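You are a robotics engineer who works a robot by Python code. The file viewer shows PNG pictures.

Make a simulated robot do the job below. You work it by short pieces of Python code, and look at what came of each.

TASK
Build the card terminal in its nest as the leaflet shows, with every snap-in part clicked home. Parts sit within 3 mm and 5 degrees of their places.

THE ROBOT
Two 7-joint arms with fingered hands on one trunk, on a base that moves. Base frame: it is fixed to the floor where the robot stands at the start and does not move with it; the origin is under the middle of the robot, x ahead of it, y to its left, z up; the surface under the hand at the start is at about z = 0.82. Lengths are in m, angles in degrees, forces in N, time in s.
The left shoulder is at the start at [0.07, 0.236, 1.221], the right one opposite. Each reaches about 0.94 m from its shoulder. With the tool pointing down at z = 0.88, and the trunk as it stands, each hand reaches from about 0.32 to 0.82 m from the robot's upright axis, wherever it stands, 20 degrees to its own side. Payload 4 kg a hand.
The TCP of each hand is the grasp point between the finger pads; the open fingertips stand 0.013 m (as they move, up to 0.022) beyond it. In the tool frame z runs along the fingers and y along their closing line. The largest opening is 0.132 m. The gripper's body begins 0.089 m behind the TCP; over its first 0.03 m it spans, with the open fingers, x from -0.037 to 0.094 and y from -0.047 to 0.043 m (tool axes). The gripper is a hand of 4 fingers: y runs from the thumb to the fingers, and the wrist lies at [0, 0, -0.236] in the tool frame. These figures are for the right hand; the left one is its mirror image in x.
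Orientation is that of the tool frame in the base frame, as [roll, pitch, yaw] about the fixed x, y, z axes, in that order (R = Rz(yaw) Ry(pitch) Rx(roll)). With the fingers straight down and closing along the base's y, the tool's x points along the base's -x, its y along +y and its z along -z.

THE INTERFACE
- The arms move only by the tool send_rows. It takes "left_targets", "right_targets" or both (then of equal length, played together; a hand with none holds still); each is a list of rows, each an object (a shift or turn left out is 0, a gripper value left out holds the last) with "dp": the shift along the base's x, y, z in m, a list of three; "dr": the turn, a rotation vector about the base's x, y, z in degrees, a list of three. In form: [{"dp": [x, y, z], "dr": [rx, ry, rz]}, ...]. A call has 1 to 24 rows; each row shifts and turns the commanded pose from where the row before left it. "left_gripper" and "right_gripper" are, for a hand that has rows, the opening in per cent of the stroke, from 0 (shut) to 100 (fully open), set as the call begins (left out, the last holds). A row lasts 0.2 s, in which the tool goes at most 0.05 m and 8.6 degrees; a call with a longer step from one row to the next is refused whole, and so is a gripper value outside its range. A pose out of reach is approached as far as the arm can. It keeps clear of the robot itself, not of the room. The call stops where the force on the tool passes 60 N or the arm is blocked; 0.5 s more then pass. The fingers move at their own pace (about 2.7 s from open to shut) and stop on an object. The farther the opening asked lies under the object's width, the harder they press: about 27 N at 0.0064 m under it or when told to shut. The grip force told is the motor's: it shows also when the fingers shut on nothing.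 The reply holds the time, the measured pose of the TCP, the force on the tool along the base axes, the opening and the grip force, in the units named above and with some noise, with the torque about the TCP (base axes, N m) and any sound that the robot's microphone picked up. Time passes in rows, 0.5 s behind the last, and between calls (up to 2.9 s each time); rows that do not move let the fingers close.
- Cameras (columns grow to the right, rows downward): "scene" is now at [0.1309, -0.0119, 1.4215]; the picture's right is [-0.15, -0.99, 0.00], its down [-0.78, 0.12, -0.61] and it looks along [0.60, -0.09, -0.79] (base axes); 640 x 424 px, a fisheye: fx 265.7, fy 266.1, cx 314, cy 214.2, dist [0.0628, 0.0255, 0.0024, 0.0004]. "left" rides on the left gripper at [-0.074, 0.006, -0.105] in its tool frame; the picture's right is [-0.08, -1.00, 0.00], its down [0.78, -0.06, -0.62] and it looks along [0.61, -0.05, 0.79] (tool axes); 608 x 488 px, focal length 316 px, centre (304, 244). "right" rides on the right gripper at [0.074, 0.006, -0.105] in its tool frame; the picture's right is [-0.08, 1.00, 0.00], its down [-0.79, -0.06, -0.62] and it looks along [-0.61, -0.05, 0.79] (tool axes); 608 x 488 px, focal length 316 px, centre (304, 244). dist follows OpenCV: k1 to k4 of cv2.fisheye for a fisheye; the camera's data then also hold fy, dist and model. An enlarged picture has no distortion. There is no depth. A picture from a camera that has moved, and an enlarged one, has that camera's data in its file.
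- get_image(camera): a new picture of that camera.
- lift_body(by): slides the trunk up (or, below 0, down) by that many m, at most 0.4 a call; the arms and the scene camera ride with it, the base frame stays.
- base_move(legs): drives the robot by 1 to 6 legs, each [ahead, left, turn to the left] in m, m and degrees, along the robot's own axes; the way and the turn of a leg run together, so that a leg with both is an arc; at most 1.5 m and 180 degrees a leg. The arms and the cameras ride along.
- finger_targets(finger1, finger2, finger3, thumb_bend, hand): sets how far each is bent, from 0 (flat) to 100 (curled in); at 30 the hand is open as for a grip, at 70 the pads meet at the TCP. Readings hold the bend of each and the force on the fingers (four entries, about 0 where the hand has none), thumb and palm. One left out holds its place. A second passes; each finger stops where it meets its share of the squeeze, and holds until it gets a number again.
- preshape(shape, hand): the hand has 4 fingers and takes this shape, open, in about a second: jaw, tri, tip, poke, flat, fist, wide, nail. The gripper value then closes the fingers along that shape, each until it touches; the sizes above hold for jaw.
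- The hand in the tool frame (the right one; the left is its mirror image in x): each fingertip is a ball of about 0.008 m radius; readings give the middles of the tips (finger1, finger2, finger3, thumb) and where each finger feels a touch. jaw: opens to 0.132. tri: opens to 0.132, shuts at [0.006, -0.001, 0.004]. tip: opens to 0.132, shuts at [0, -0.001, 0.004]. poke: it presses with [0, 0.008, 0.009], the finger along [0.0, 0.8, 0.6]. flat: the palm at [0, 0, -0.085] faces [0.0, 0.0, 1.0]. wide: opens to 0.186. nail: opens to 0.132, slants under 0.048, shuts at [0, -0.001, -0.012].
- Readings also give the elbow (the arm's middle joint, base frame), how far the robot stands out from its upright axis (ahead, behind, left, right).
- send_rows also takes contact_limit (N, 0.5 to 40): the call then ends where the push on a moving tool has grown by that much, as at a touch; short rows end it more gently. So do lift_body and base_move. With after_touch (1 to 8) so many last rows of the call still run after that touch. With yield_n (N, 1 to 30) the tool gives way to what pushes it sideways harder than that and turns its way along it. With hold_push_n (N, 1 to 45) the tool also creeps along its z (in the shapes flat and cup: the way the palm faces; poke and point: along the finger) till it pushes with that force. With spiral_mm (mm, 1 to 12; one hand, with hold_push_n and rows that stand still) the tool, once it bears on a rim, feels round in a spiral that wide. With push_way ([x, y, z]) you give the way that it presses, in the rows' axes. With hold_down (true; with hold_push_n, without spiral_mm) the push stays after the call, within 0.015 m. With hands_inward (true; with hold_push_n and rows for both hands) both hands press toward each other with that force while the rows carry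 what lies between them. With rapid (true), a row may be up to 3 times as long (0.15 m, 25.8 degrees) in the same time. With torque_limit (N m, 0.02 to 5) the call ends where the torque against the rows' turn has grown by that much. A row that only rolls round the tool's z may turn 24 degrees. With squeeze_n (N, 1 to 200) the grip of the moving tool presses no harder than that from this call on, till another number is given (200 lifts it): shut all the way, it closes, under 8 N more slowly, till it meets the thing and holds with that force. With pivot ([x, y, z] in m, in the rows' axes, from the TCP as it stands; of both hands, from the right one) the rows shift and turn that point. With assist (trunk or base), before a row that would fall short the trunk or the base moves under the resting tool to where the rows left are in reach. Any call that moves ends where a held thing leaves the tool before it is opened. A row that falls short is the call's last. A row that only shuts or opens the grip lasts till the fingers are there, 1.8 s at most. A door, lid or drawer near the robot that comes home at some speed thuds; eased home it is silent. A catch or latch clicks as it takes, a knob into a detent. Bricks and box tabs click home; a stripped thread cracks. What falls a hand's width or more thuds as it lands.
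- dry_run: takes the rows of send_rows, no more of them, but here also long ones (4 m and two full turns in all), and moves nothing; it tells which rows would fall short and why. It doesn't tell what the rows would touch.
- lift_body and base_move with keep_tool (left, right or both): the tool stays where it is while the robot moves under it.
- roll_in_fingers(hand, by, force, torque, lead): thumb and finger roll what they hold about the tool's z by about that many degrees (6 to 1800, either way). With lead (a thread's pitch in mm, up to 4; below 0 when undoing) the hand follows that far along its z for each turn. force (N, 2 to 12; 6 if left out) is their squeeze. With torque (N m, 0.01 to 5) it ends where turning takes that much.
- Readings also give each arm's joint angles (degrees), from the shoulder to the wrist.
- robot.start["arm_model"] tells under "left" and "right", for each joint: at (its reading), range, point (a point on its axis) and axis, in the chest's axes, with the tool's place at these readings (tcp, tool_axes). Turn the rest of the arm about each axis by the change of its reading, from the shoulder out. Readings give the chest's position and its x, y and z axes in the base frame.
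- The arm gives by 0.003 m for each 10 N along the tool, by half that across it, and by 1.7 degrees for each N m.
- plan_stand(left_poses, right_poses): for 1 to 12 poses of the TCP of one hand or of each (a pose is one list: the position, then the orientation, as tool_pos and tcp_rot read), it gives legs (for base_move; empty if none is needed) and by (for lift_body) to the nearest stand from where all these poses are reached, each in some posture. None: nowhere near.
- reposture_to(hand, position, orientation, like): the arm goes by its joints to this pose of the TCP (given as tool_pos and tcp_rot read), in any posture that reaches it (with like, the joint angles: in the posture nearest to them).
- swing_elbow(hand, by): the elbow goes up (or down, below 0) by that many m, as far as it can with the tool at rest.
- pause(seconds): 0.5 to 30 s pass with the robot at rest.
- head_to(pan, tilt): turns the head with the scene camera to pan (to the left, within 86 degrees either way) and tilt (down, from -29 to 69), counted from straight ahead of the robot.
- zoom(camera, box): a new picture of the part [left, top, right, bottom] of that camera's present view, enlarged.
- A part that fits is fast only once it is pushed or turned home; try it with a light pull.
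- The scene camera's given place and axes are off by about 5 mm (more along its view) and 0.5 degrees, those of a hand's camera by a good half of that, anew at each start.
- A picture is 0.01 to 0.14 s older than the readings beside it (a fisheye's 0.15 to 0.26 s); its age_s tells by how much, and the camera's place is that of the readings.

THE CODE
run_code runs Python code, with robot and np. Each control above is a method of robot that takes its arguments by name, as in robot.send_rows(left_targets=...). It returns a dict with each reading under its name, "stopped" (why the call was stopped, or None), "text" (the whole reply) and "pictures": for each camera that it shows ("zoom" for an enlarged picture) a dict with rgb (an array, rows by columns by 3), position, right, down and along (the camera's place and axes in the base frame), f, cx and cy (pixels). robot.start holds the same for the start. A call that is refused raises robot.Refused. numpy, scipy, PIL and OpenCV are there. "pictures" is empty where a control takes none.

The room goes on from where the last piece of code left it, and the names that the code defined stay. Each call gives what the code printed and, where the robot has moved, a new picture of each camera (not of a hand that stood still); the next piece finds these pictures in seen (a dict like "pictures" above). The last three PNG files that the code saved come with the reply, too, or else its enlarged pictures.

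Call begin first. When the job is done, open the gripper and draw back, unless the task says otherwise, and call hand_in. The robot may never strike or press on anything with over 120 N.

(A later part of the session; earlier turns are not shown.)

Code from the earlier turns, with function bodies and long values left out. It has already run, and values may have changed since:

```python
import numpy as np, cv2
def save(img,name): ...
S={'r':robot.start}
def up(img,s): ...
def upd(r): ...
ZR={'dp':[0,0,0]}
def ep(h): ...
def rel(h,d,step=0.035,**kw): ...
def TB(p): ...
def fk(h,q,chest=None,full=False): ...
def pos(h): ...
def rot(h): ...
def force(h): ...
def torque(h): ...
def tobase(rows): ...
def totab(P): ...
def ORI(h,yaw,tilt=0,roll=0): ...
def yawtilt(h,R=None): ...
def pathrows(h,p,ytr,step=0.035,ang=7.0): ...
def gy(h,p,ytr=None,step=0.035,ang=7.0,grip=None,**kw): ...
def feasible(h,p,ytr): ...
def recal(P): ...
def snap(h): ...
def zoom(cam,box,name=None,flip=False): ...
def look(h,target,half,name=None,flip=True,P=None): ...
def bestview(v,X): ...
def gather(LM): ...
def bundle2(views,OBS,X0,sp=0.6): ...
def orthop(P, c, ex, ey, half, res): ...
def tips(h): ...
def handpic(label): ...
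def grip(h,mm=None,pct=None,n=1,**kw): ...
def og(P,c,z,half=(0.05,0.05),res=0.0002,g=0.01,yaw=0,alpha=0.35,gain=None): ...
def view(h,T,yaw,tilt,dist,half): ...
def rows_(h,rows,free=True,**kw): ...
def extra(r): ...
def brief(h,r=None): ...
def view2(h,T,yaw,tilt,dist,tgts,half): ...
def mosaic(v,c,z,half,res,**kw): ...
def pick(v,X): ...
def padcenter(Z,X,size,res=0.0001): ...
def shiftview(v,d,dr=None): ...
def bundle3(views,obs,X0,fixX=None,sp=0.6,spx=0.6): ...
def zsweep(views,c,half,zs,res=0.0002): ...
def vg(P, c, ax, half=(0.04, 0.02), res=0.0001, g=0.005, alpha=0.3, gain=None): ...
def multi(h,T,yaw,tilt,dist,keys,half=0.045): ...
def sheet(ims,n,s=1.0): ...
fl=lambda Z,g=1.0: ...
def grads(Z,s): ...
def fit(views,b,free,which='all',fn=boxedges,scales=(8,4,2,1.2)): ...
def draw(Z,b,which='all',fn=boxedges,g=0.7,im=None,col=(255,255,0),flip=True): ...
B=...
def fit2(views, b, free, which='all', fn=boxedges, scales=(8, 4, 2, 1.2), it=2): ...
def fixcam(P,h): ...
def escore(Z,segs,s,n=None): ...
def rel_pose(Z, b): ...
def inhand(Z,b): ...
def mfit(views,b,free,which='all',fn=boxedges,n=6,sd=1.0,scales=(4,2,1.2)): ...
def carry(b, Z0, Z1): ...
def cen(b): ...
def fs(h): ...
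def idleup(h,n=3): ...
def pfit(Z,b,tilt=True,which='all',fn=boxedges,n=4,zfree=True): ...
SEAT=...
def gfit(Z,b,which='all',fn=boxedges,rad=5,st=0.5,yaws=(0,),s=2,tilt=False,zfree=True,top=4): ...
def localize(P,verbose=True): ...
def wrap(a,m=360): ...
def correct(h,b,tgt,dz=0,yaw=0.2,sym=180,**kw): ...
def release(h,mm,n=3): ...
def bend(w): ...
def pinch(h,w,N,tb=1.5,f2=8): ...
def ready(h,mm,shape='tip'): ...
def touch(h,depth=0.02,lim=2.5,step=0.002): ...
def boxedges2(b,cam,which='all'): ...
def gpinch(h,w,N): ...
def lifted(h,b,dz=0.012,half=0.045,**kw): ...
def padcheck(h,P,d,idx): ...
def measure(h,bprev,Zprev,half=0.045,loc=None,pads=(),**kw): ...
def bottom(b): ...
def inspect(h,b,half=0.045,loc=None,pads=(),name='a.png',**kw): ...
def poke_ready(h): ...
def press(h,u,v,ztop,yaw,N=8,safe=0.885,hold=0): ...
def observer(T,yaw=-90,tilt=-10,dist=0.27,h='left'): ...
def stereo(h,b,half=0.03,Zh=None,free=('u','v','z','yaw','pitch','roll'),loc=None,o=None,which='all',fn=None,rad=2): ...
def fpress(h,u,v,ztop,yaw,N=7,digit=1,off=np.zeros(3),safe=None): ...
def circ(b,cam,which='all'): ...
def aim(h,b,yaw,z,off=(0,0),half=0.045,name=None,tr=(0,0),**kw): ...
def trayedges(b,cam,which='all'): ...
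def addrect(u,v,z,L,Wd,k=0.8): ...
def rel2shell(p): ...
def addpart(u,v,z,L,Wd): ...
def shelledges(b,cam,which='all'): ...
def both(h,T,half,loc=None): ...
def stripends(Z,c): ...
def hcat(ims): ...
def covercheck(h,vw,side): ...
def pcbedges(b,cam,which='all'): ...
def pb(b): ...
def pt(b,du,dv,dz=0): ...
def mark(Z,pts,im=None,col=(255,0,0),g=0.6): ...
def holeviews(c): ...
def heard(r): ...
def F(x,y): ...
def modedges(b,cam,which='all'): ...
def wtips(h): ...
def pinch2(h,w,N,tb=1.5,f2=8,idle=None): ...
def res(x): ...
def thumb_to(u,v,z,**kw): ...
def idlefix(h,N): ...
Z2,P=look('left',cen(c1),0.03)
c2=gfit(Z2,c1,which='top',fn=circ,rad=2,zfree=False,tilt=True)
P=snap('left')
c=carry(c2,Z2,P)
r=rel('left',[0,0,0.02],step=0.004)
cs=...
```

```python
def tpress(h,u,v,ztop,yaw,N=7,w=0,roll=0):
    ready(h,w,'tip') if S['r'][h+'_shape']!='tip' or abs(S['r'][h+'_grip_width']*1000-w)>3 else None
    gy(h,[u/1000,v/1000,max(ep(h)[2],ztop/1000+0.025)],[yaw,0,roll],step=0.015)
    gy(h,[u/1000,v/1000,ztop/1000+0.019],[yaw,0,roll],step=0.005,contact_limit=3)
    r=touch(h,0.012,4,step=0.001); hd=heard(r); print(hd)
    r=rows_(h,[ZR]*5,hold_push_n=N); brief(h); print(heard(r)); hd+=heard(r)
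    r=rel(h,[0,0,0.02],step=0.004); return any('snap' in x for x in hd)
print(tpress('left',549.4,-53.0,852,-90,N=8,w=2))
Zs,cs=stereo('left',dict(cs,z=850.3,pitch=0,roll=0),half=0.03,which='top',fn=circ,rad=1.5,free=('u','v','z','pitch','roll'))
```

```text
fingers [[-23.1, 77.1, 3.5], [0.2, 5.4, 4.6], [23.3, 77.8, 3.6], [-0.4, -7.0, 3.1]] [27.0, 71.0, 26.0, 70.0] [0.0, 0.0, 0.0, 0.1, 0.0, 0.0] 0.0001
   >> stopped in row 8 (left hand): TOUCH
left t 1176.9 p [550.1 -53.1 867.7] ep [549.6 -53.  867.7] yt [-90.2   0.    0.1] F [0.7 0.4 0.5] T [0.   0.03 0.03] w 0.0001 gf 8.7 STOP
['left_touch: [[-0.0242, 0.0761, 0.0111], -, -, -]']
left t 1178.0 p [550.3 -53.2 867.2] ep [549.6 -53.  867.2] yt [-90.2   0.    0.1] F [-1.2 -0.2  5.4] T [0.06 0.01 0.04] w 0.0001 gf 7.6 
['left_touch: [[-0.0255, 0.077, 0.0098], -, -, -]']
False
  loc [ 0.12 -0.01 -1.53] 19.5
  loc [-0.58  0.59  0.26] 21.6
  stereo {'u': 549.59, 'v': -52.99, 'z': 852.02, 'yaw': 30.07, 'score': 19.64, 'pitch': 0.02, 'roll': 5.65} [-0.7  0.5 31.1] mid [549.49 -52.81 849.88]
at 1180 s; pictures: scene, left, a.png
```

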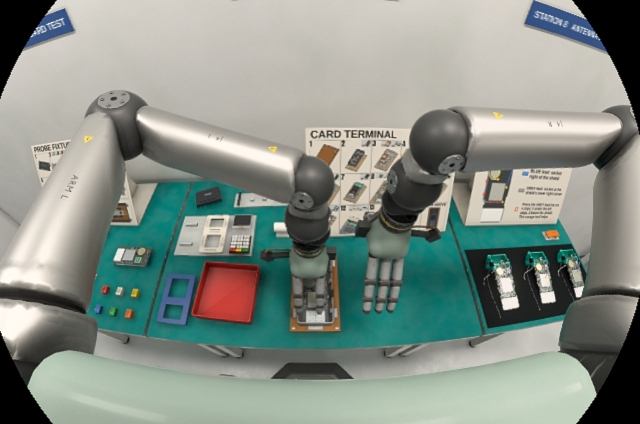

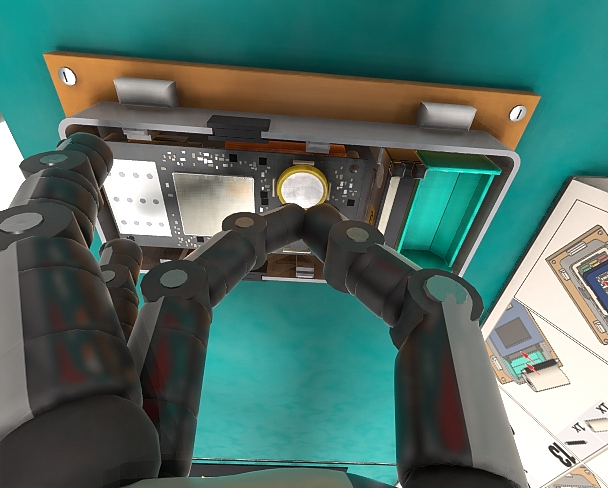

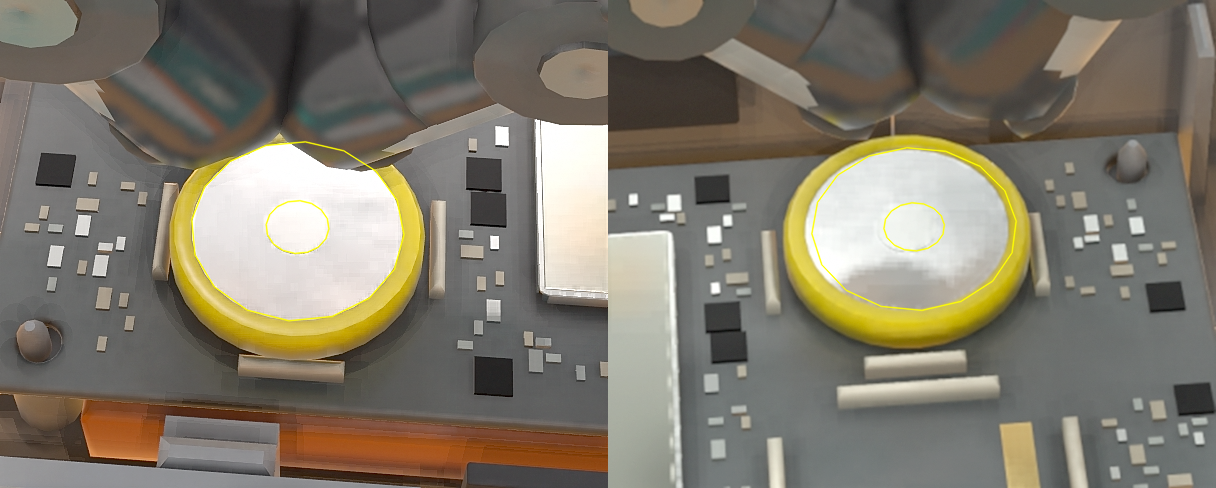

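```python
grip('left',12,n=3); ready('left',6,'tip')
print(tpress('left',550.5,-52.5,852,-90,N=8,w=6))
Zs,cs=stereo('left',dict(cs,z=850.3,pitch=0,roll=0),half=0.03,which='top',fn=circ,rad=1.5,free=('u','v','z','pitch','roll'))
```

```text
fingers [[-22.9, 98.6, -8.4], [0.9, 10.0, 4.9], [22.4, 98.8, -9.9], [0.1, -13.1, 3.0]] [4.0, 68.0, 4.0, 69.0] [0.1, 0.0, 0.0, 0.1, 0.1, 0.0] 0.0045
   >> heard: snap | stopped in row 7 (left hand): TOUCH
left t 1190.0 p [551.2 -53.5 865.7] ep [550.9 -52.8 865.7] yt [-89.8   0.1  -0.1] F [-0.   0.3  0.8] T [-0.01 -0.    0.02] w 0.0057 gf 0.1 STOP
['left_touch: [-, [0.0033, 0.0097, 0.014], -, -]', 'heard: snap']
left t 1191.7 p [551.4 -53.5 863.7] ep [550.9 -52.8 863.7] yt [-89.8   0.1  -0.1] F [-0.3  0.2  6.8] T [-0.06  0.05  0.01] w 0.0051 gf 0.1 
['left_touch: [-, [-0.0014, 0.0066, 0.0132], -, [0.0003, -0.0112, 0.0131]]']
True
  loc [ 1.02 -0.71 -0.82] 20.8
  loc [ 0.25  0.87 -0.89] 21.2
  stereo {'u': 548.95, 'v': -53.39, 'z': 850.79, 'yaw': 30.07, 'score': 21.18, 'pitch': -0.16, 'roll': -0.35} [ 0.6  2.4 30.1] mid [548.96 -53.4  848.64]
at 1194 s; pictures: scene, left, a.png
```

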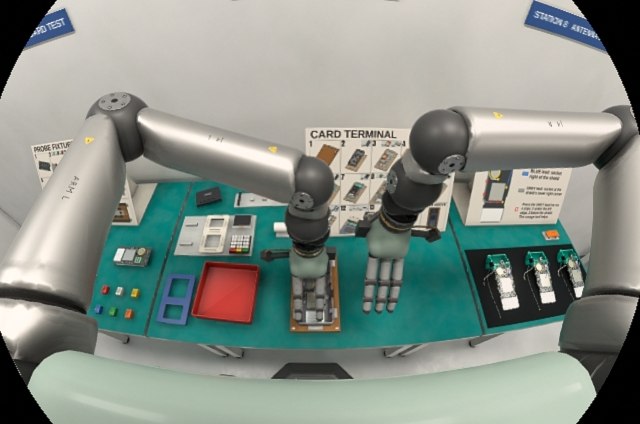

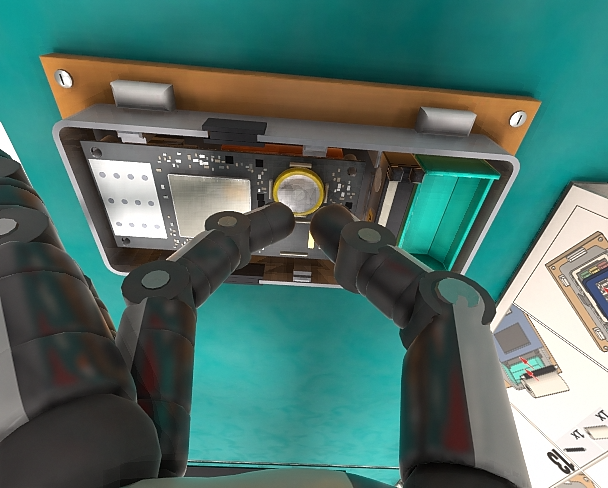

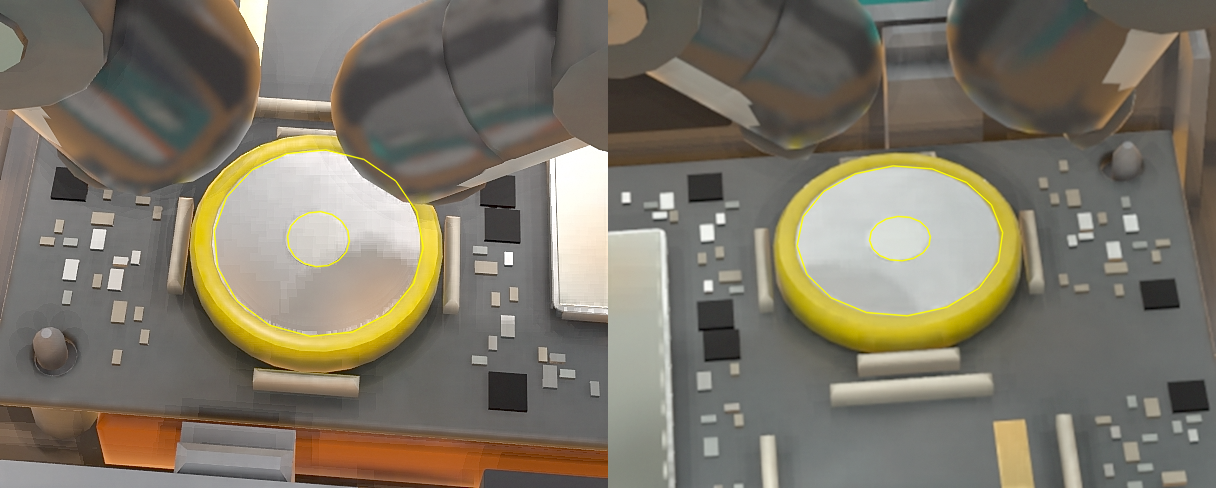

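```python
gy('right',[0.54,-0.24,0.99],[90,-5])
gy('left',[0.56,-0.05,0.91],[-90,0,0])
ready('left',30,'tip')
gy('left',[0.83,0.11,0.90],[-60,0,0]); gy('left',[0.856,0.095,0.875],[-7,0,-12],step=0.02)
upd(robot.finger_targets(hand='left',finger1=22,finger3=22)); upd(robot.pause(seconds=0.8)); fs('left'); print(wtips('left'))
Z,P=look('left',cen(B['mod']),0.035); m=gfit(Z,B['mod'],fn=modedges,rad=3,zfree=False,yaws=(-3,0,3)); print(pb(m))
save(up(draw(Z,m,'all',modedges),1.5),'a.png'); save(og(P,[0.85,0.085],0.832,(0.03,0.05),0.0001,g=0.005,alpha=0.2),'b.png')
```

```text
fingers [[-23.3, 100.7, -10.9], [0.0, 22.5, 5.0], [22.4, 98.8, -9.9], [0.1, -24.1, 3.8]] [1.0, 61.0, 4.0, 61.0] [0.1, 0.0, 0.1, 0.0, 0.0, 0.0] 0.0289
   fingers [[-23.0, 89.5, -1.8], [0.0, 22.5, 5.0], [23.2, 91.1, -3.2], [0.1, -24.1, 3.8]] [13.0, 61.0, 13.0, 61.0] [0.0, 0.0, 0.0, 0.0, 0.0, 0.0] 0.1019
[[821.9  11.3 895.8]
 [852.7  72.1 875.2]
 [867.5   4.4 897.7]
 [858.5 117.5 866.6]]
{'u': 856.75, 'v': 91.51, 'z': 830.26, 'yaw': -93.88, 'pitch': 0.39, 'roll': -33.64, 'cu': -1.9, 'ch': 2.6, 'cL': 20.0, 'cW': 17.6, 'score': 17.7}
at 1207 s; pictures: scene, right, left, a.png, b.png
```

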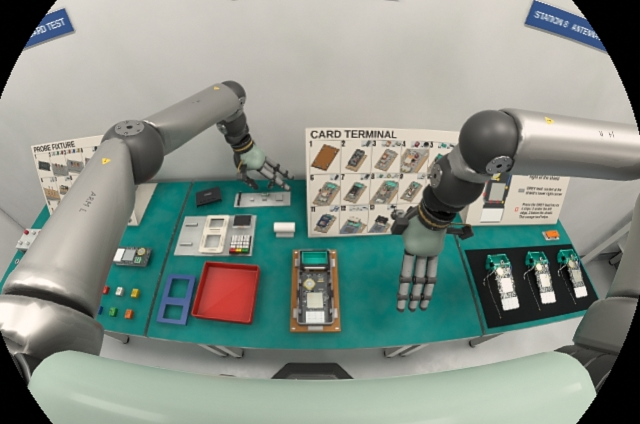

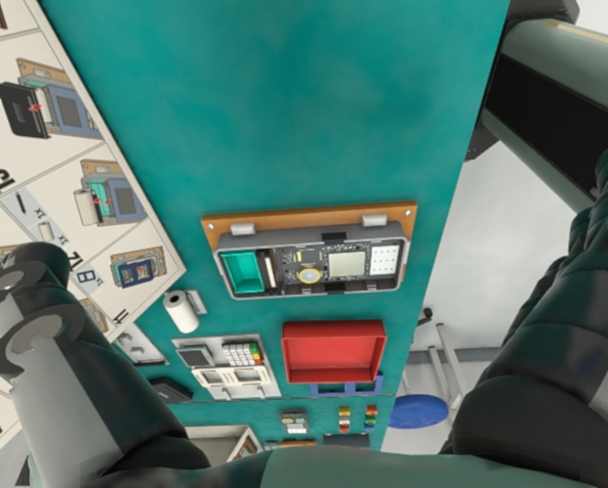

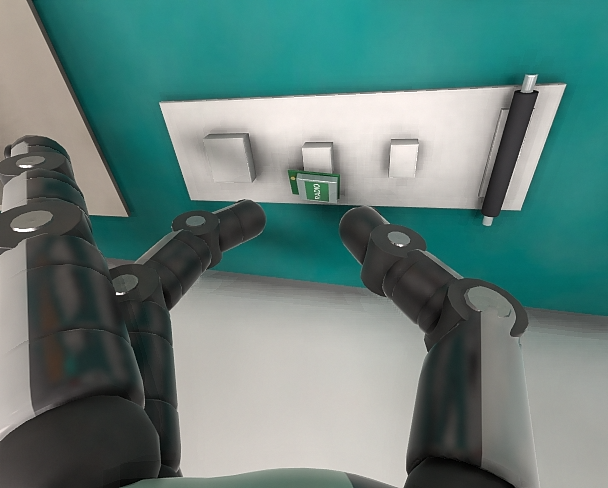

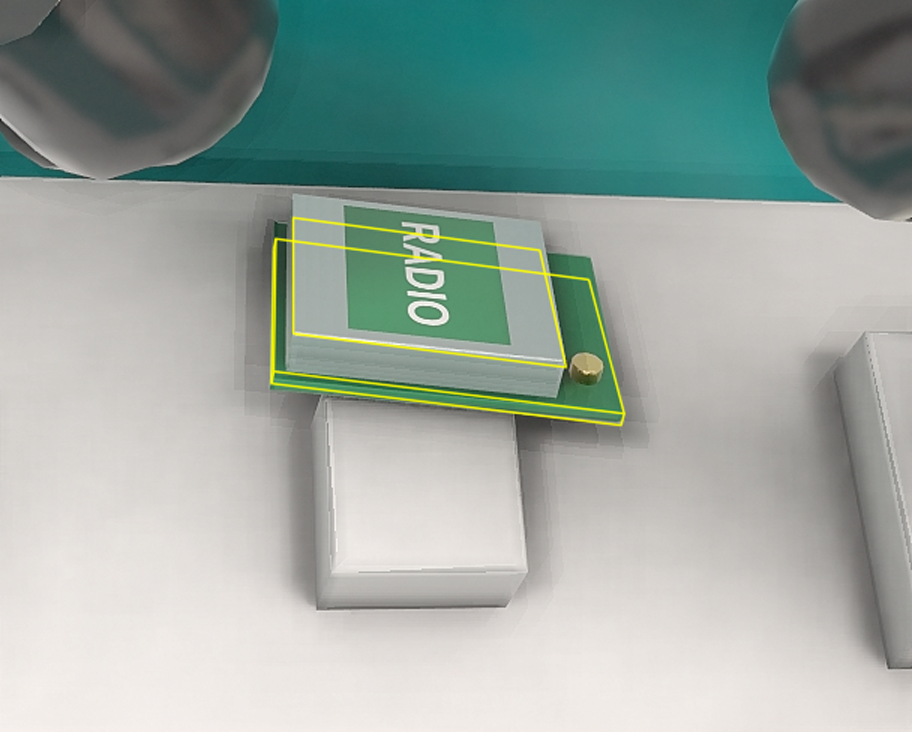

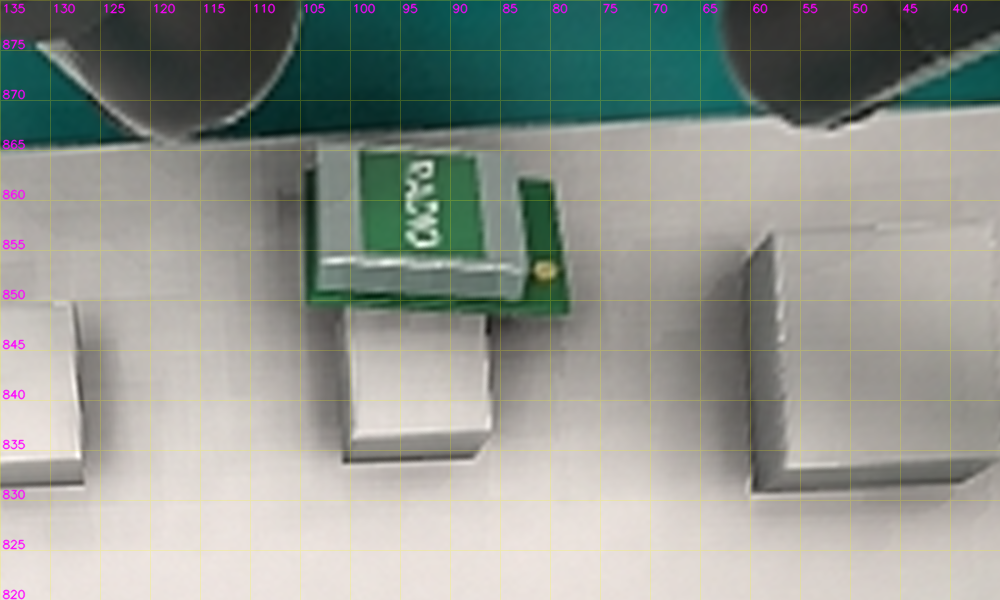

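```python
best=None
for ro in (-24,-28,-32):
    for dz in (-1,0,1):
        t=fit([Z],dict(m,roll=ro,z=830+dz,u=858+dz*0.6),['u','v','yaw','roll'],'all',modedges,scales=(4,2))
        print(pb(t),(pt(t,0,10,-1)*1000).round(1))
        if best is None or t['score']>best['score']: best=t
m=best; save(up(draw(Z,m,'all',modedges),1.5),'a.png')
```

```text
{'u': 858.16, 'v': 91.3, 'z': 829.0, 'yaw': -91.42, 'pitch': 0.39, 'roll': -23.07, 'cu': -1.9, 'ch': 2.6, 'cL': 20.0, 'cW': 17.6, 'score': 19.43} [867.   91.1 824.2]
{'u': 859.31, 'v': 91.54, 'z': 830.0, 'yaw': -91.65, 'pitch': 0.39, 'roll': -20.09, 'cu': -1.9, 'ch': 2.6, 'cL': 20.0, 'cW': 17.6, 'score': 24.27} [868.4  91.3 825.6]
{'u': 858.98, 'v': 91.73, 'z': 831.0, 'yaw': -92.32, 'pitch': 0.39, 'roll': -25.41, 'cu': -1.9, 'ch': 2.6, 'cL': 20.0, 'cW': 17.6, 'score': 23.6} [867.6  91.4 825.8]
{'u': 858.55, 'v': 91.33, 'z': 829.0, 'yaw': -92.27, 'pitch': 0.39, 'roll': -27.5, 'cu': -1.9, 'ch': 2.6, 'cL': 20.0, 'cW': 17.6, 'score': 21.84} [867.   91.  823.5]
{'u': 858.02, 'v': 91.49, 'z': 830.0, 'yaw': -92.56, 'pitch': 0.39, 'roll': -27.71, 'cu': -1.9, 'ch': 2.6, 'cL': 20.0, 'cW': 17.6, 'score': 23.16} [866.4  91.2 824.5]
{'u': 859.24, 'v': 91.74, 'z': 831.0, 'yaw': -91.9, 'pitch': 0.39, 'roll': -23.62, 'cu': -1.9, 'ch': 2.6, 'cL': 20.0, 'cW': 17.6, 'score': 23.59} [868.   91.5 826.1]
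{'u': 859.02, 'v': 91.36, 'z': 829.0, 'yaw': -92.84, 'pitch': 0.39, 'roll': -31.21, 'cu': -1.9, 'ch': 2.6, 'cL': 20.0, 'cW': 17.6, 'score': 21.97} [867.  91. 823.]
{'u': 858.47, 'v': 91.51, 'z': 830.0, 'yaw': -93.22, 'pitch': 0.39, 'roll': -31.68, 'cu': -1.9, 'ch': 2.6, 'cL': 20.0, 'cW': 17.6, 'score': 23.06} [866.4  91.1 823.9]
{'u': 857.95, 'v': 91.68, 'z': 831.0, 'yaw': -93.29, 'pitch': 0.39, 'roll': -31.98, 'cu': -1.9, 'ch': 2.6, 'cL': 20.0, 'cW': 17.6, 'score': 23.56} [865.9  91.3 824.9]
at 1207 s; pictures: a.png
```

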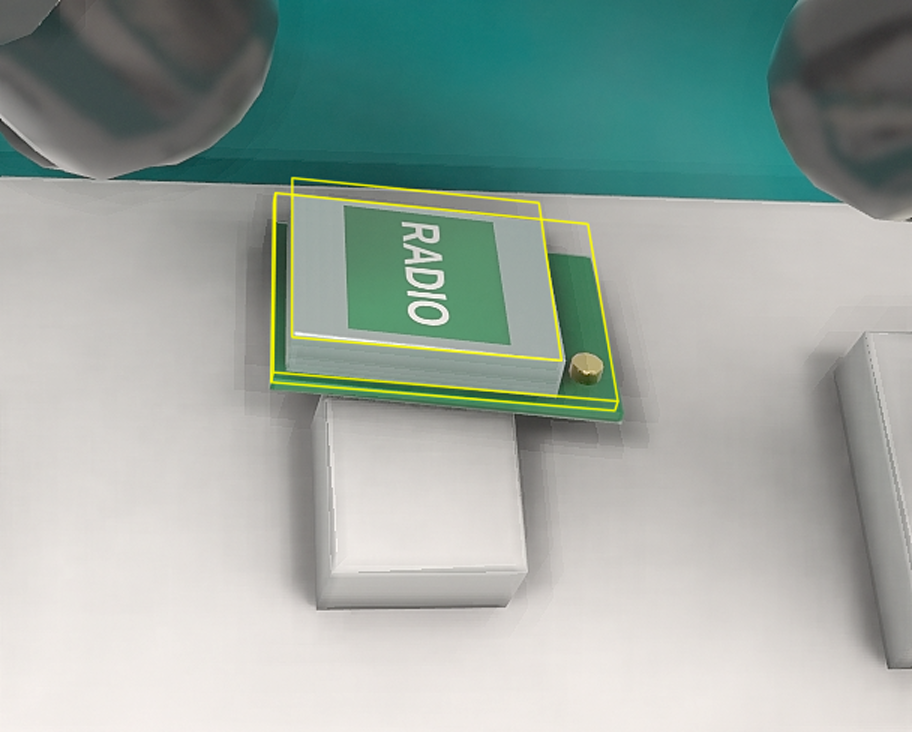

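```python
gy('left',ep('left'),[2,0,-12],step=0.01)
w=wtips('left')[3]; rel('left',[(861.5-w[0])/1000,(117.0-w[1])/1000,(840-w[2])/1000],step=0.006); print(wtips('left'))
r=touch('left',0.007,2,step=0.001); print(heard(r)); rel('left',[0,0,0.0015],step=0.002); print(wtips('left'))
ims=[]
Z,P=look('left',[0.855,0.085,0.83],0.045); ims.append(Z['rgb'][::-1,::-1])
r=rel('left',[0.0004,-0.010,0],step=0.001,contact_limit=2.5); print(heard(r),wtips('left')[3])
Z,P=look('left',[0.855,0.085,0.83],0.045); ims.append(Z['rgb'][::-1,::-1])
save(np.hstack(ims),'a.png')
```

```text
[[841.6  11.4 863.5]
 [862.6  71.  848.4]
 [888.3   7.2 868.3]
 [861.1 116.8 839.9]]
   >> stopped in row 6 (left hand): TOUCH
left t 1212.0 p [862.   94.8 844.4] ep [861.8  94.  844.4] yt [  2.    0.  -11.9] F [0.8 0.4 0. ] T [0.04 0.02 0.  ] w 0.0948 gf 0.4 STOP
['left_touch: [-, -, -, [0.0, -0.0271, 0.0145]]']
[[841.6  11.4 860.6]
 [862.6  71.  845.6]
 [887.5  14.3 862.1]
 [861.1 116.8 837.2]]
[] [861.7 106.7 837.6]
at 1216 s; pictures: scene, left, a.png
```

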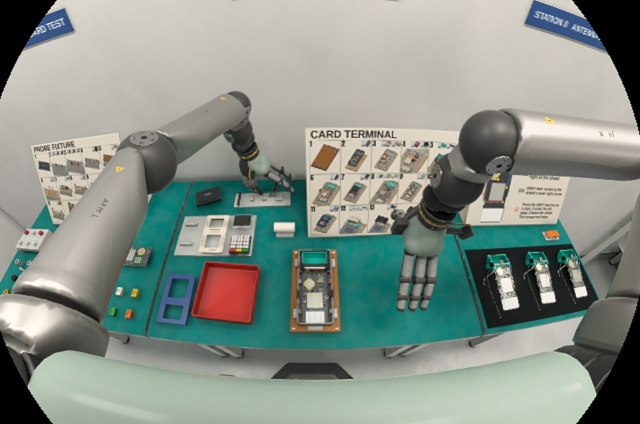

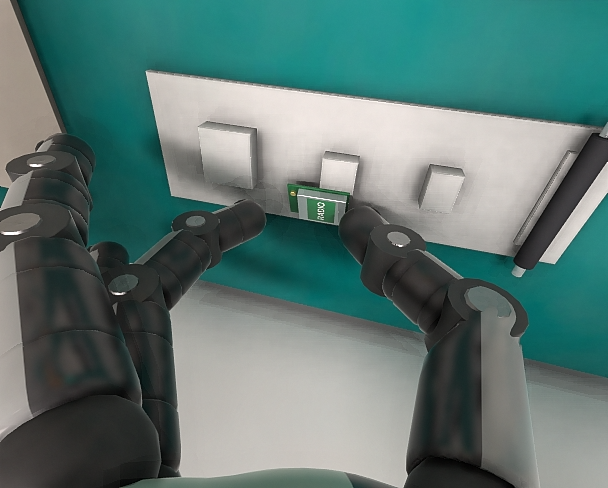

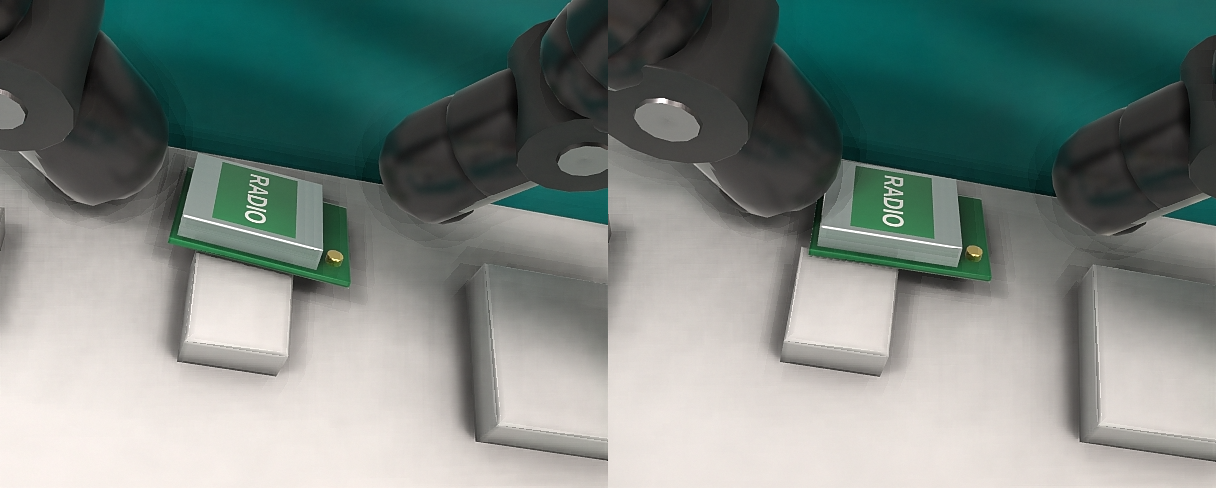

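```python
ims=[]
for k in range(2):
    r=rel('left',[0.0002,-0.006,0],step=0.001,contact_limit=2.0); print(heard(r),wtips('left')[3])
    Z,P=look('left',[0.855,0.08,0.83],0.045); ims.append(Z['rgb'][::-1,::-1])
save(np.hstack(ims),'a.png')
```

```text
[] [862.4 100.6 837.5]
[] [862.5  94.6 837.5]
at 1220 s; pictures: scene, left, a.png
```

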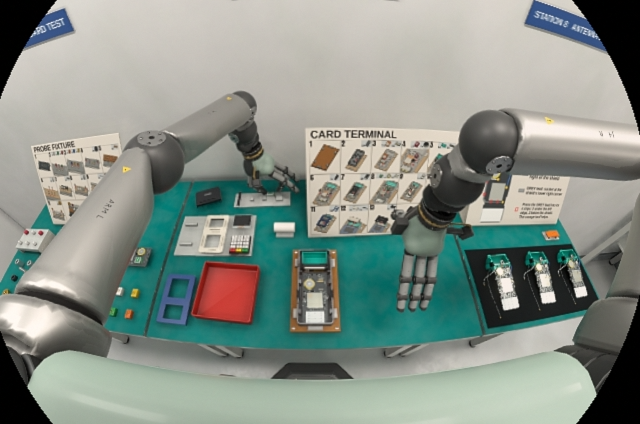

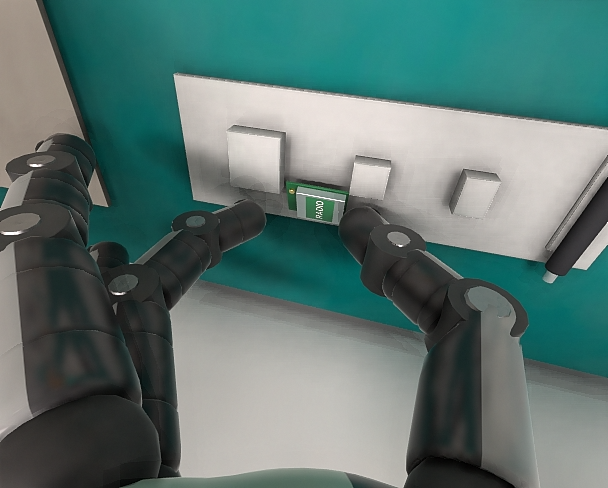

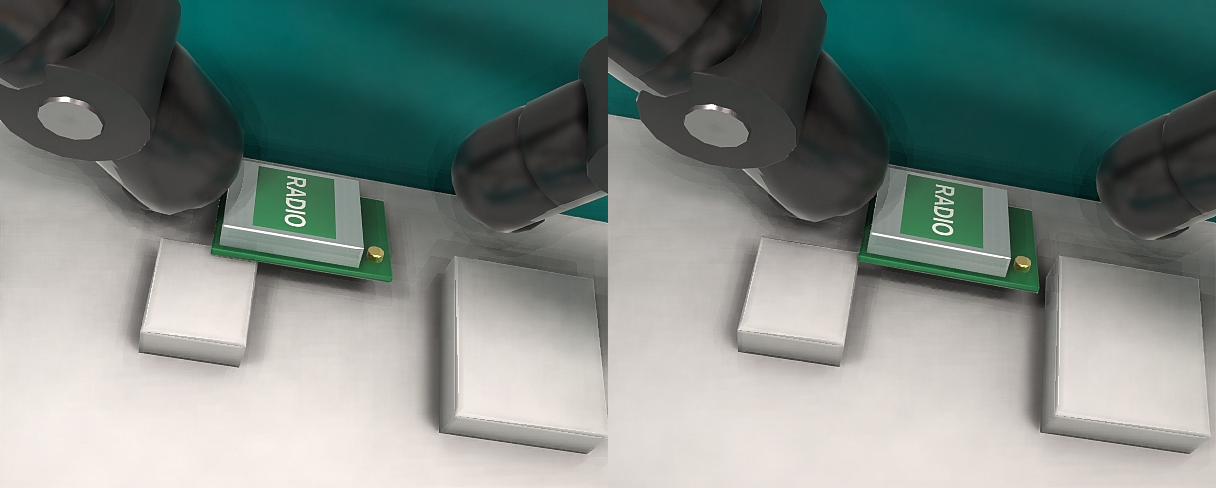

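```python
ims=[]
r=rel('left',[0,-0.0008,0],step=0.001,contact_limit=2.0); print(heard(r),wtips('left')[3])
Z,P=look('left',[0.855,0.075,0.83],0.04); ims.append(Z['rgb'][::-1,::-1])
r=rows_('left',[{'dp':[0,0.002,0.001]},{'dp':[0,0.002,0.003]},{'dp':[0,0,0.008]},ZR,ZR]); print(heard(r))
Z,P=look('left',[0.855,0.075,0.83],0.04); ims.append(Z['rgb'][::-1,::-1])
save(np.hstack(ims),'a.png')
```

```text
[] [862.5  93.8 837.5]
[]
at 1221 s; pictures: scene, left, a.png
```

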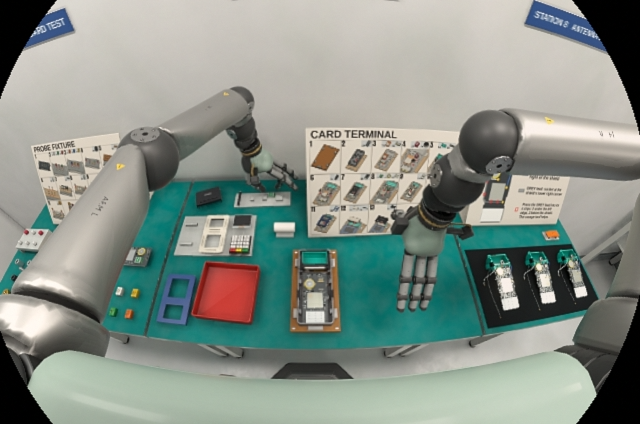

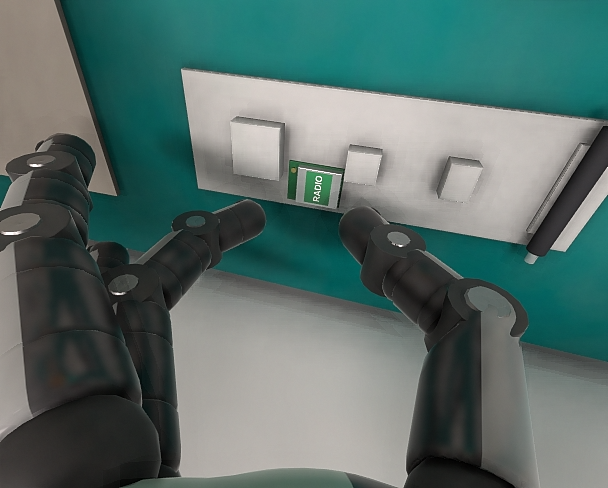

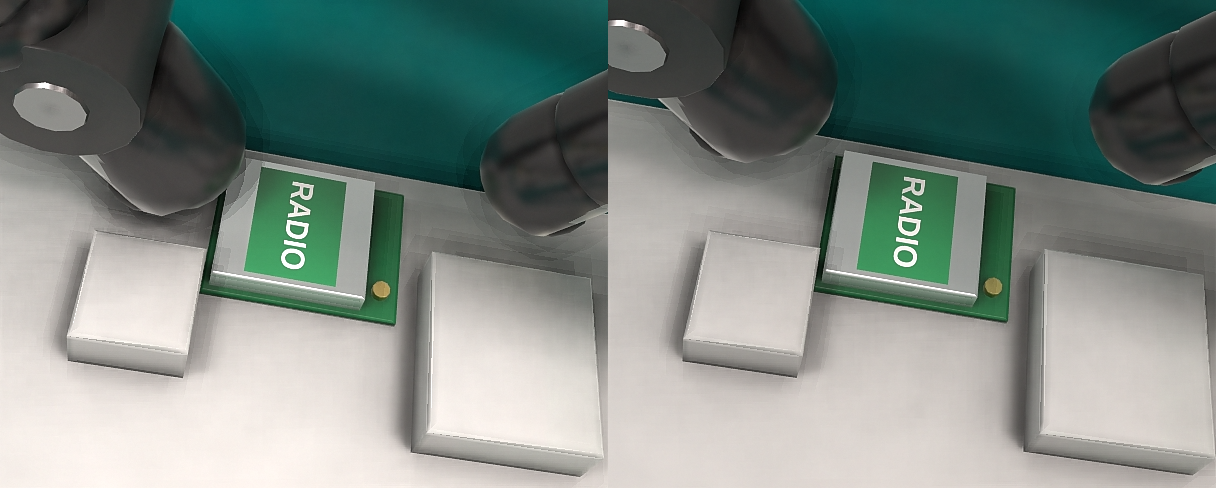

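```python
rel('left',[0,0,0.03],step=0.01)
upd(robot.preshape(shape='nail',hand='left')); ready('left',20,'nail')
gy('left',[0.84,0.074,0.885],[-45,0,-2]); gy('left',[0.857,0.074,0.85],[-89,0,-2],step=0.01)
m=dict(B['mod'],u=857,v=73,z=825.2,yaw=-89,pitch=0,roll=0,L=26,W=20)
Z,P=look('left',cen(m),0.035); m=gfit(Z,m,fn=modedges,rad=3,zfree=False,yaws=(-3,0,3)); print(pb(m))
m=fit([Z],m,['u','v','yaw','cu','ch','cL','cW'],'all',modedges,scales=(1.5,)); print(pb(m),rel_pose(Z,m).round(1))
save(up(draw(Z,m,'all',modedges),1.5),'a.png')
```

```text
fingers [[-23.2, 103.8, -11.9], [0.0, 17.5, -11.2], [23.0, 102.3, -11.6], [0.5, -21.4, -12.4]] [0.0, 70.0, 2.0, 52.0] [0.0, 0.0, 0.1, 0.0, 0.0, 0.1] 0.0204
{'u': 858.2, 'v': 72.63, 'z': 825.2, 'yaw': -87.91, 'pitch': 0.0, 'roll': 0.0, 'cu': -1.9, 'ch': 2.6, 'cL': 20.0, 'cW': 17.6, 'score': 29.21}
{'u': 858.22, 'v': 72.7, 'z': 825.2, 'yaw': -88.02, 'pitch': 0.0, 'roll': 0.0, 'cu': -1.87, 'ch': 2.83, 'cL': 19.93, 'cW': 17.99, 'score': 34.2} [  2.   -0.4 -25. ]
at 1232 s; pictures: scene, left, a.png
```

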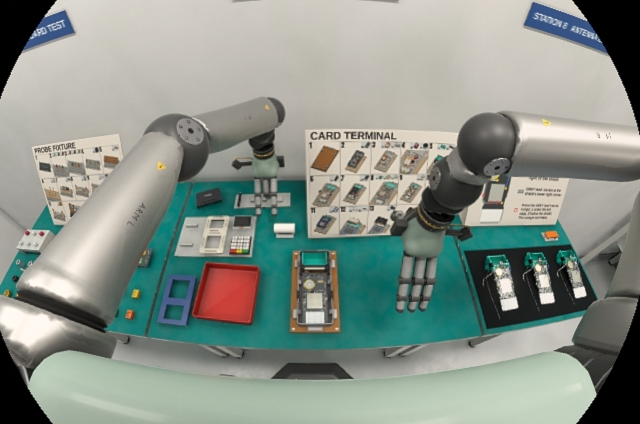

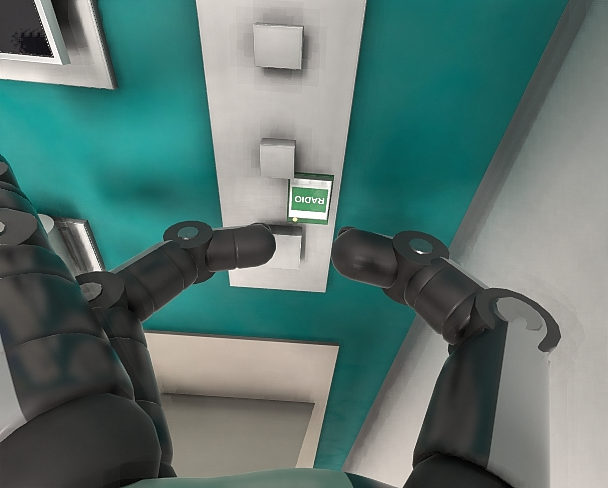

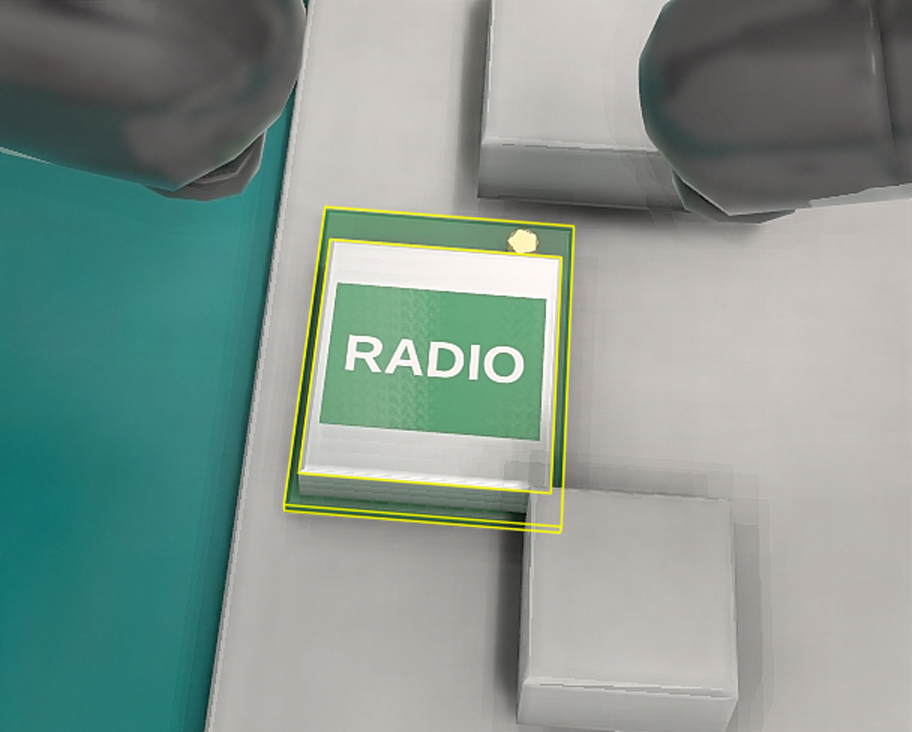

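```python
B['mod']=dict(m); d=rel_pose(Z,m)
grip('left',17,n=3); fs('left'); t=tips('left')*1000; yc=t[3,1]+6.7+1.8+10; print('yc',yc)
gy('left',ep('left')+np.array([d[0]+yc,d[1]+1.0,-17])/1000,[-88,0,-1.5],step=0.005)
Z,P=look('left',cen(m),0.035); m=gfit(Z,m,fn=modedges,rad=2,zfree=False); ih=inhand(Z,m); print(pb(m),ih.round(1))
r=rel('left',[(yc-ih[1])/1000,0,-0.006],step=0.003)
r=touch('left',0.008,2.0,step=0.001); print(heard(r),wtips('left'))
Z0,P=look('left',cen(m),0.03); m0=gfit(Z0,m,fn=modedges,rad=2,zfree=False); print(pb(m0),inhand(Z0,m0).round(1))
save(up(draw(Z0,m0,'all',modedges),1.5),'a.png')
```

```text
fingers [[-23.0, 99.3, -9.1], [0.5, 15.4, -10.5], [23.0, 102.8, -11.9], [-0.2, -18.3, -12.0]] [4.0, 71.0, 1.0, 55.0] [0.1, 0.0, 0.1, 0.1, 0.1, 0.0] 0.0164
yc 0.1999999999999993
{'u': 858.62, 'v': 73.3, 'z': 825.2, 'yaw': -87.98, 'pitch': 0.0, 'roll': 0.0, 'cu': -1.87, 'ch': 2.83, 'cL': 19.93, 'cW': 17.99, 'score': 30.94} [0.9 0.  8.2]
   >> stopped in row 9 (left hand): TOUCH
left t 1238.0 p [858.8  72.3 820.8] ep [859.1  74.3 820.8] yt [-88.3   0.   -1.7] F [ 0.4 -1.1  0.8] T [-0.01 -0.01  0.  ] w 0.017 gf 0.0 STOP
['left_touch: [-, -, -, [0.0, -0.0116, -0.0038]]'] [[757.3  94.7 833.9]
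 [842.1  74.2 831.9]
 [757.8  48.7 836.2]
 [877.7  75.1 832.3]]
{'u': 859.35, 'v': 73.04, 'z': 825.2, 'yaw': -88.28, 'pitch': 0.0, 'roll': 0.0, 'cu': -1.87, 'ch': 2.83, 'cL': 19.93, 'cW': 17.99, 'score': 25.82} [ 0.5 -0.1 -4.3]
at 1238 s; pictures: scene, left, a.png
```

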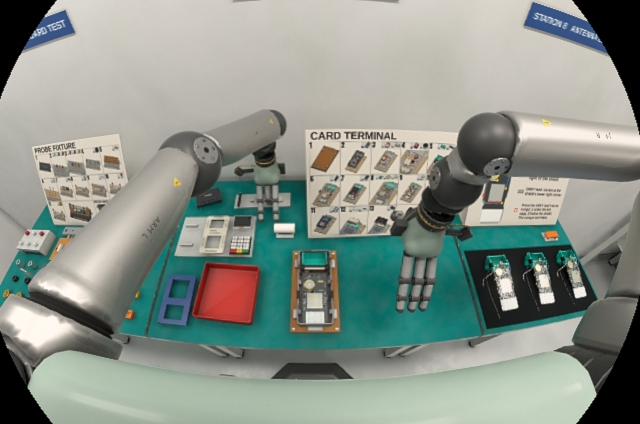

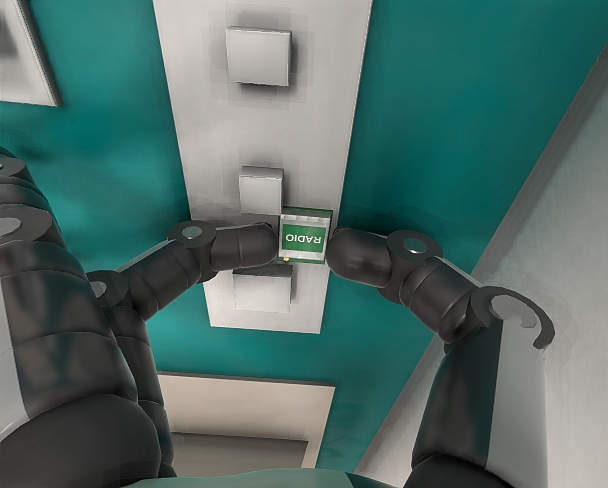

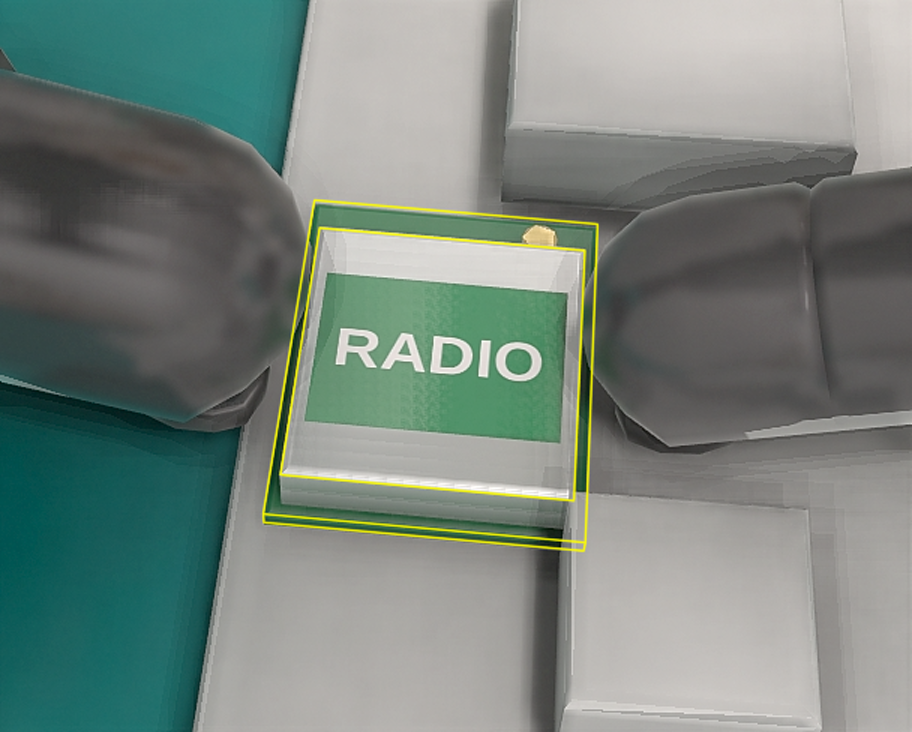

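```python
r=rows_('left',[ZR]*4,left_gripper=8/132*100,squeeze_n=5,hold_push_n=2); fs('left'); print(heard(r))
r=rel('left',[0,0,0.007],step=0.0025); brief('left'); fs('left'); print(heard(r))
Z1,P=look('left',cen(m0)+[0,0,0.007],0.03); m1=gfit(Z1,dict(m0,z=m0['z']+7),fn=modedges,rad=2,tilt=True); print(pb(m1),inhand(Z1,m1).round(1))
save(up(draw(Z1,m1,'all',modedges),1.5),'a.png')
```

```text
fingers [[-22.3, 92.4, -3.2], [0.2, 15.4, -11.1], [23.2, 91.9, -3.7], [0.2, -16.5, -13.3]] [11.0, 72.0, 13.0, 55.0] [0.1, 4.8, 0.4, 0.1, 4.0, 0.0] 0.0142
['left_touch: [-, [0.0003, 0.0105, -0.0053], [0.023, 0.0908, 0.0045], [0.0, -0.0101, -0.0049]]']
left t 1240.2 p [860.1  73.9 827.8] ep [859.4  74.2 828.1] yt [-88.2  -0.1  -1.8] F [-0.3  0.4  0.6] T [0.03 0.   0.01] w 0.0131 gf 5.8 
   fingers [[-22.6, 86.7, -0.1], [0.2, 15.4, -11.1], [23.6, 82.5, 2.2], [-0.1, -15.3, -11.6]] [16.0, 71.0, 22.0, 56.0] [0.1, 4.2, 0.1, 0.0, 4.1, 0.0] 0.0131
['left_touch: [-, [0.0002, 0.0106, -0.0042], -, [0.0004, -0.01, -0.0052]]']
{'u': 860.29, 'v': 75.09, 'z': 833.37, 'yaw': -88.95, 'pitch': 2.1, 'roll': -1.0, 'cu': -1.87, 'ch': 2.83, 'cL': 19.93, 'cW': 17.99, 'score': 20.65} [-1.5 -1.  -5.6]
at 1240 s; pictures: scene, left, a.png
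```

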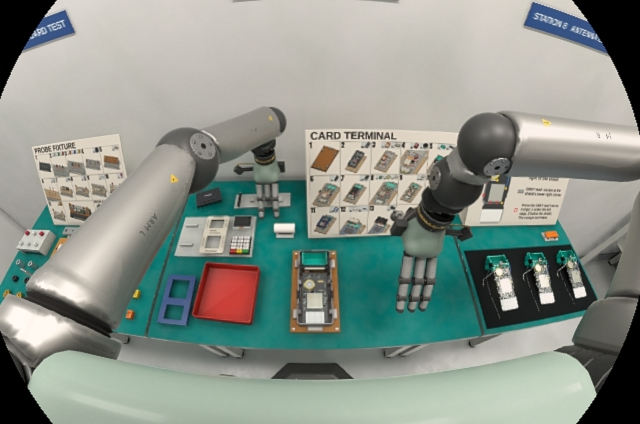

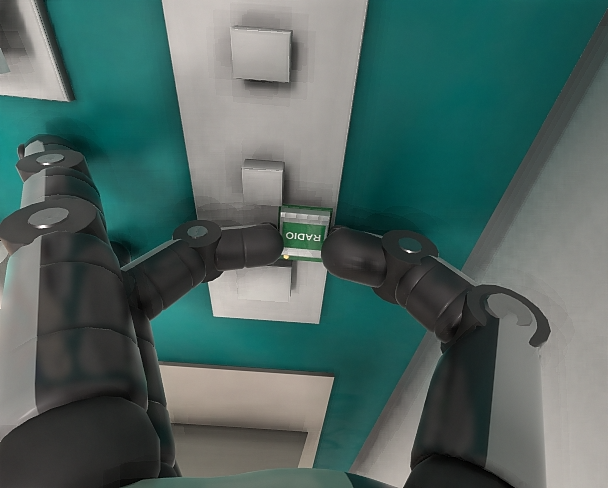

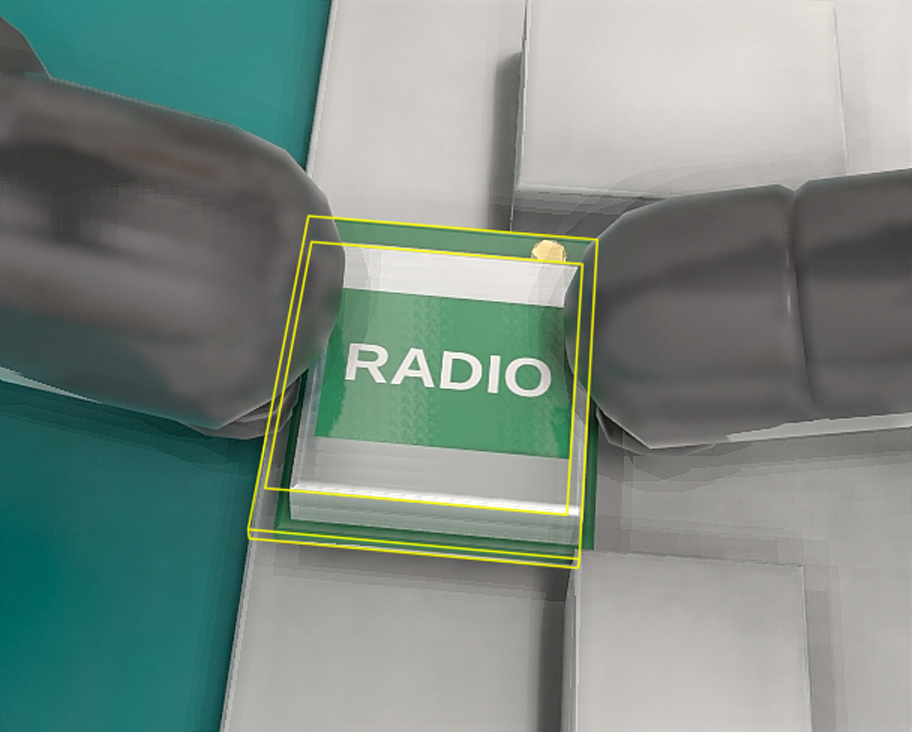

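```python
r=rel('left',[0,0,0.007],step=0.0025)
for k in range(2):
    upd(robot.pause(seconds=2.5)); fs('left'); print(heard(S['r']))
    Z2,P=look('left',cen(m0)+[0,0,0.014],0.03); t=carry(m0,Z0,Z2); m2=gfit(Z2,t,fn=modedges,rad=2,zfree=False); m2=fit([Z2],m2,['u','v','yaw','pitch','roll'],'all',modedges,scales=(1.5,)); print(pb(m2),inhand(Z2,m2).round(1))
save(up(draw(Z2,m2,'all',modedges),1.5),'a.png')
```

```text
fingers [[-22.6, 86.7, -0.1], [0.2, 15.4, -11.1], [23.6, 82.5, 2.2], [-0.1, -15.3, -11.6]] [16.0, 71.0, 22.0, 56.0] [0.1, 4.2, 0.1, 0.0, 4.2, 0.1] 0.0131
['left_touch: [-, [0.0, 0.01, -0.0048], -, [0.0005, -0.0095, -0.0044]]']
{'u': 859.75, 'v': 73.8, 'z': 838.77, 'yaw': -87.57, 'pitch': 1.14, 'roll': 1.63, 'cu': -1.87, 'ch': 2.83, 'cL': 19.93, 'cW': 17.99, 'score': 22.02} [-0.6 -0.2 -4.3]
   fingers [[-22.6, 86.7, -0.1], [0.2, 15.4, -11.1], [23.6, 82.5, 2.2], [-0.1, -15.3, -11.6]] [16.0, 71.0, 22.0, 56.0] [0.0, 4.1, 0.0, 0.0, 4.1, 0.0] 0.0131
['left_touch: [-, [-0.0005, 0.0099, -0.0038], -, [-0.0007, -0.0101, -0.0055]]']
{'u': 859.88, 'v': 73.8, 'z': 838.77, 'yaw': -86.73, 'pitch': 1.15, 'roll': 2.61, 'cu': -1.87, 'ch': 2.83, 'cL': 19.93, 'cW': 17.99, 'score': 21.53} [-0.6 -0.3 -4.3]
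at 1246 s; pictures: scene, left, a.png
```

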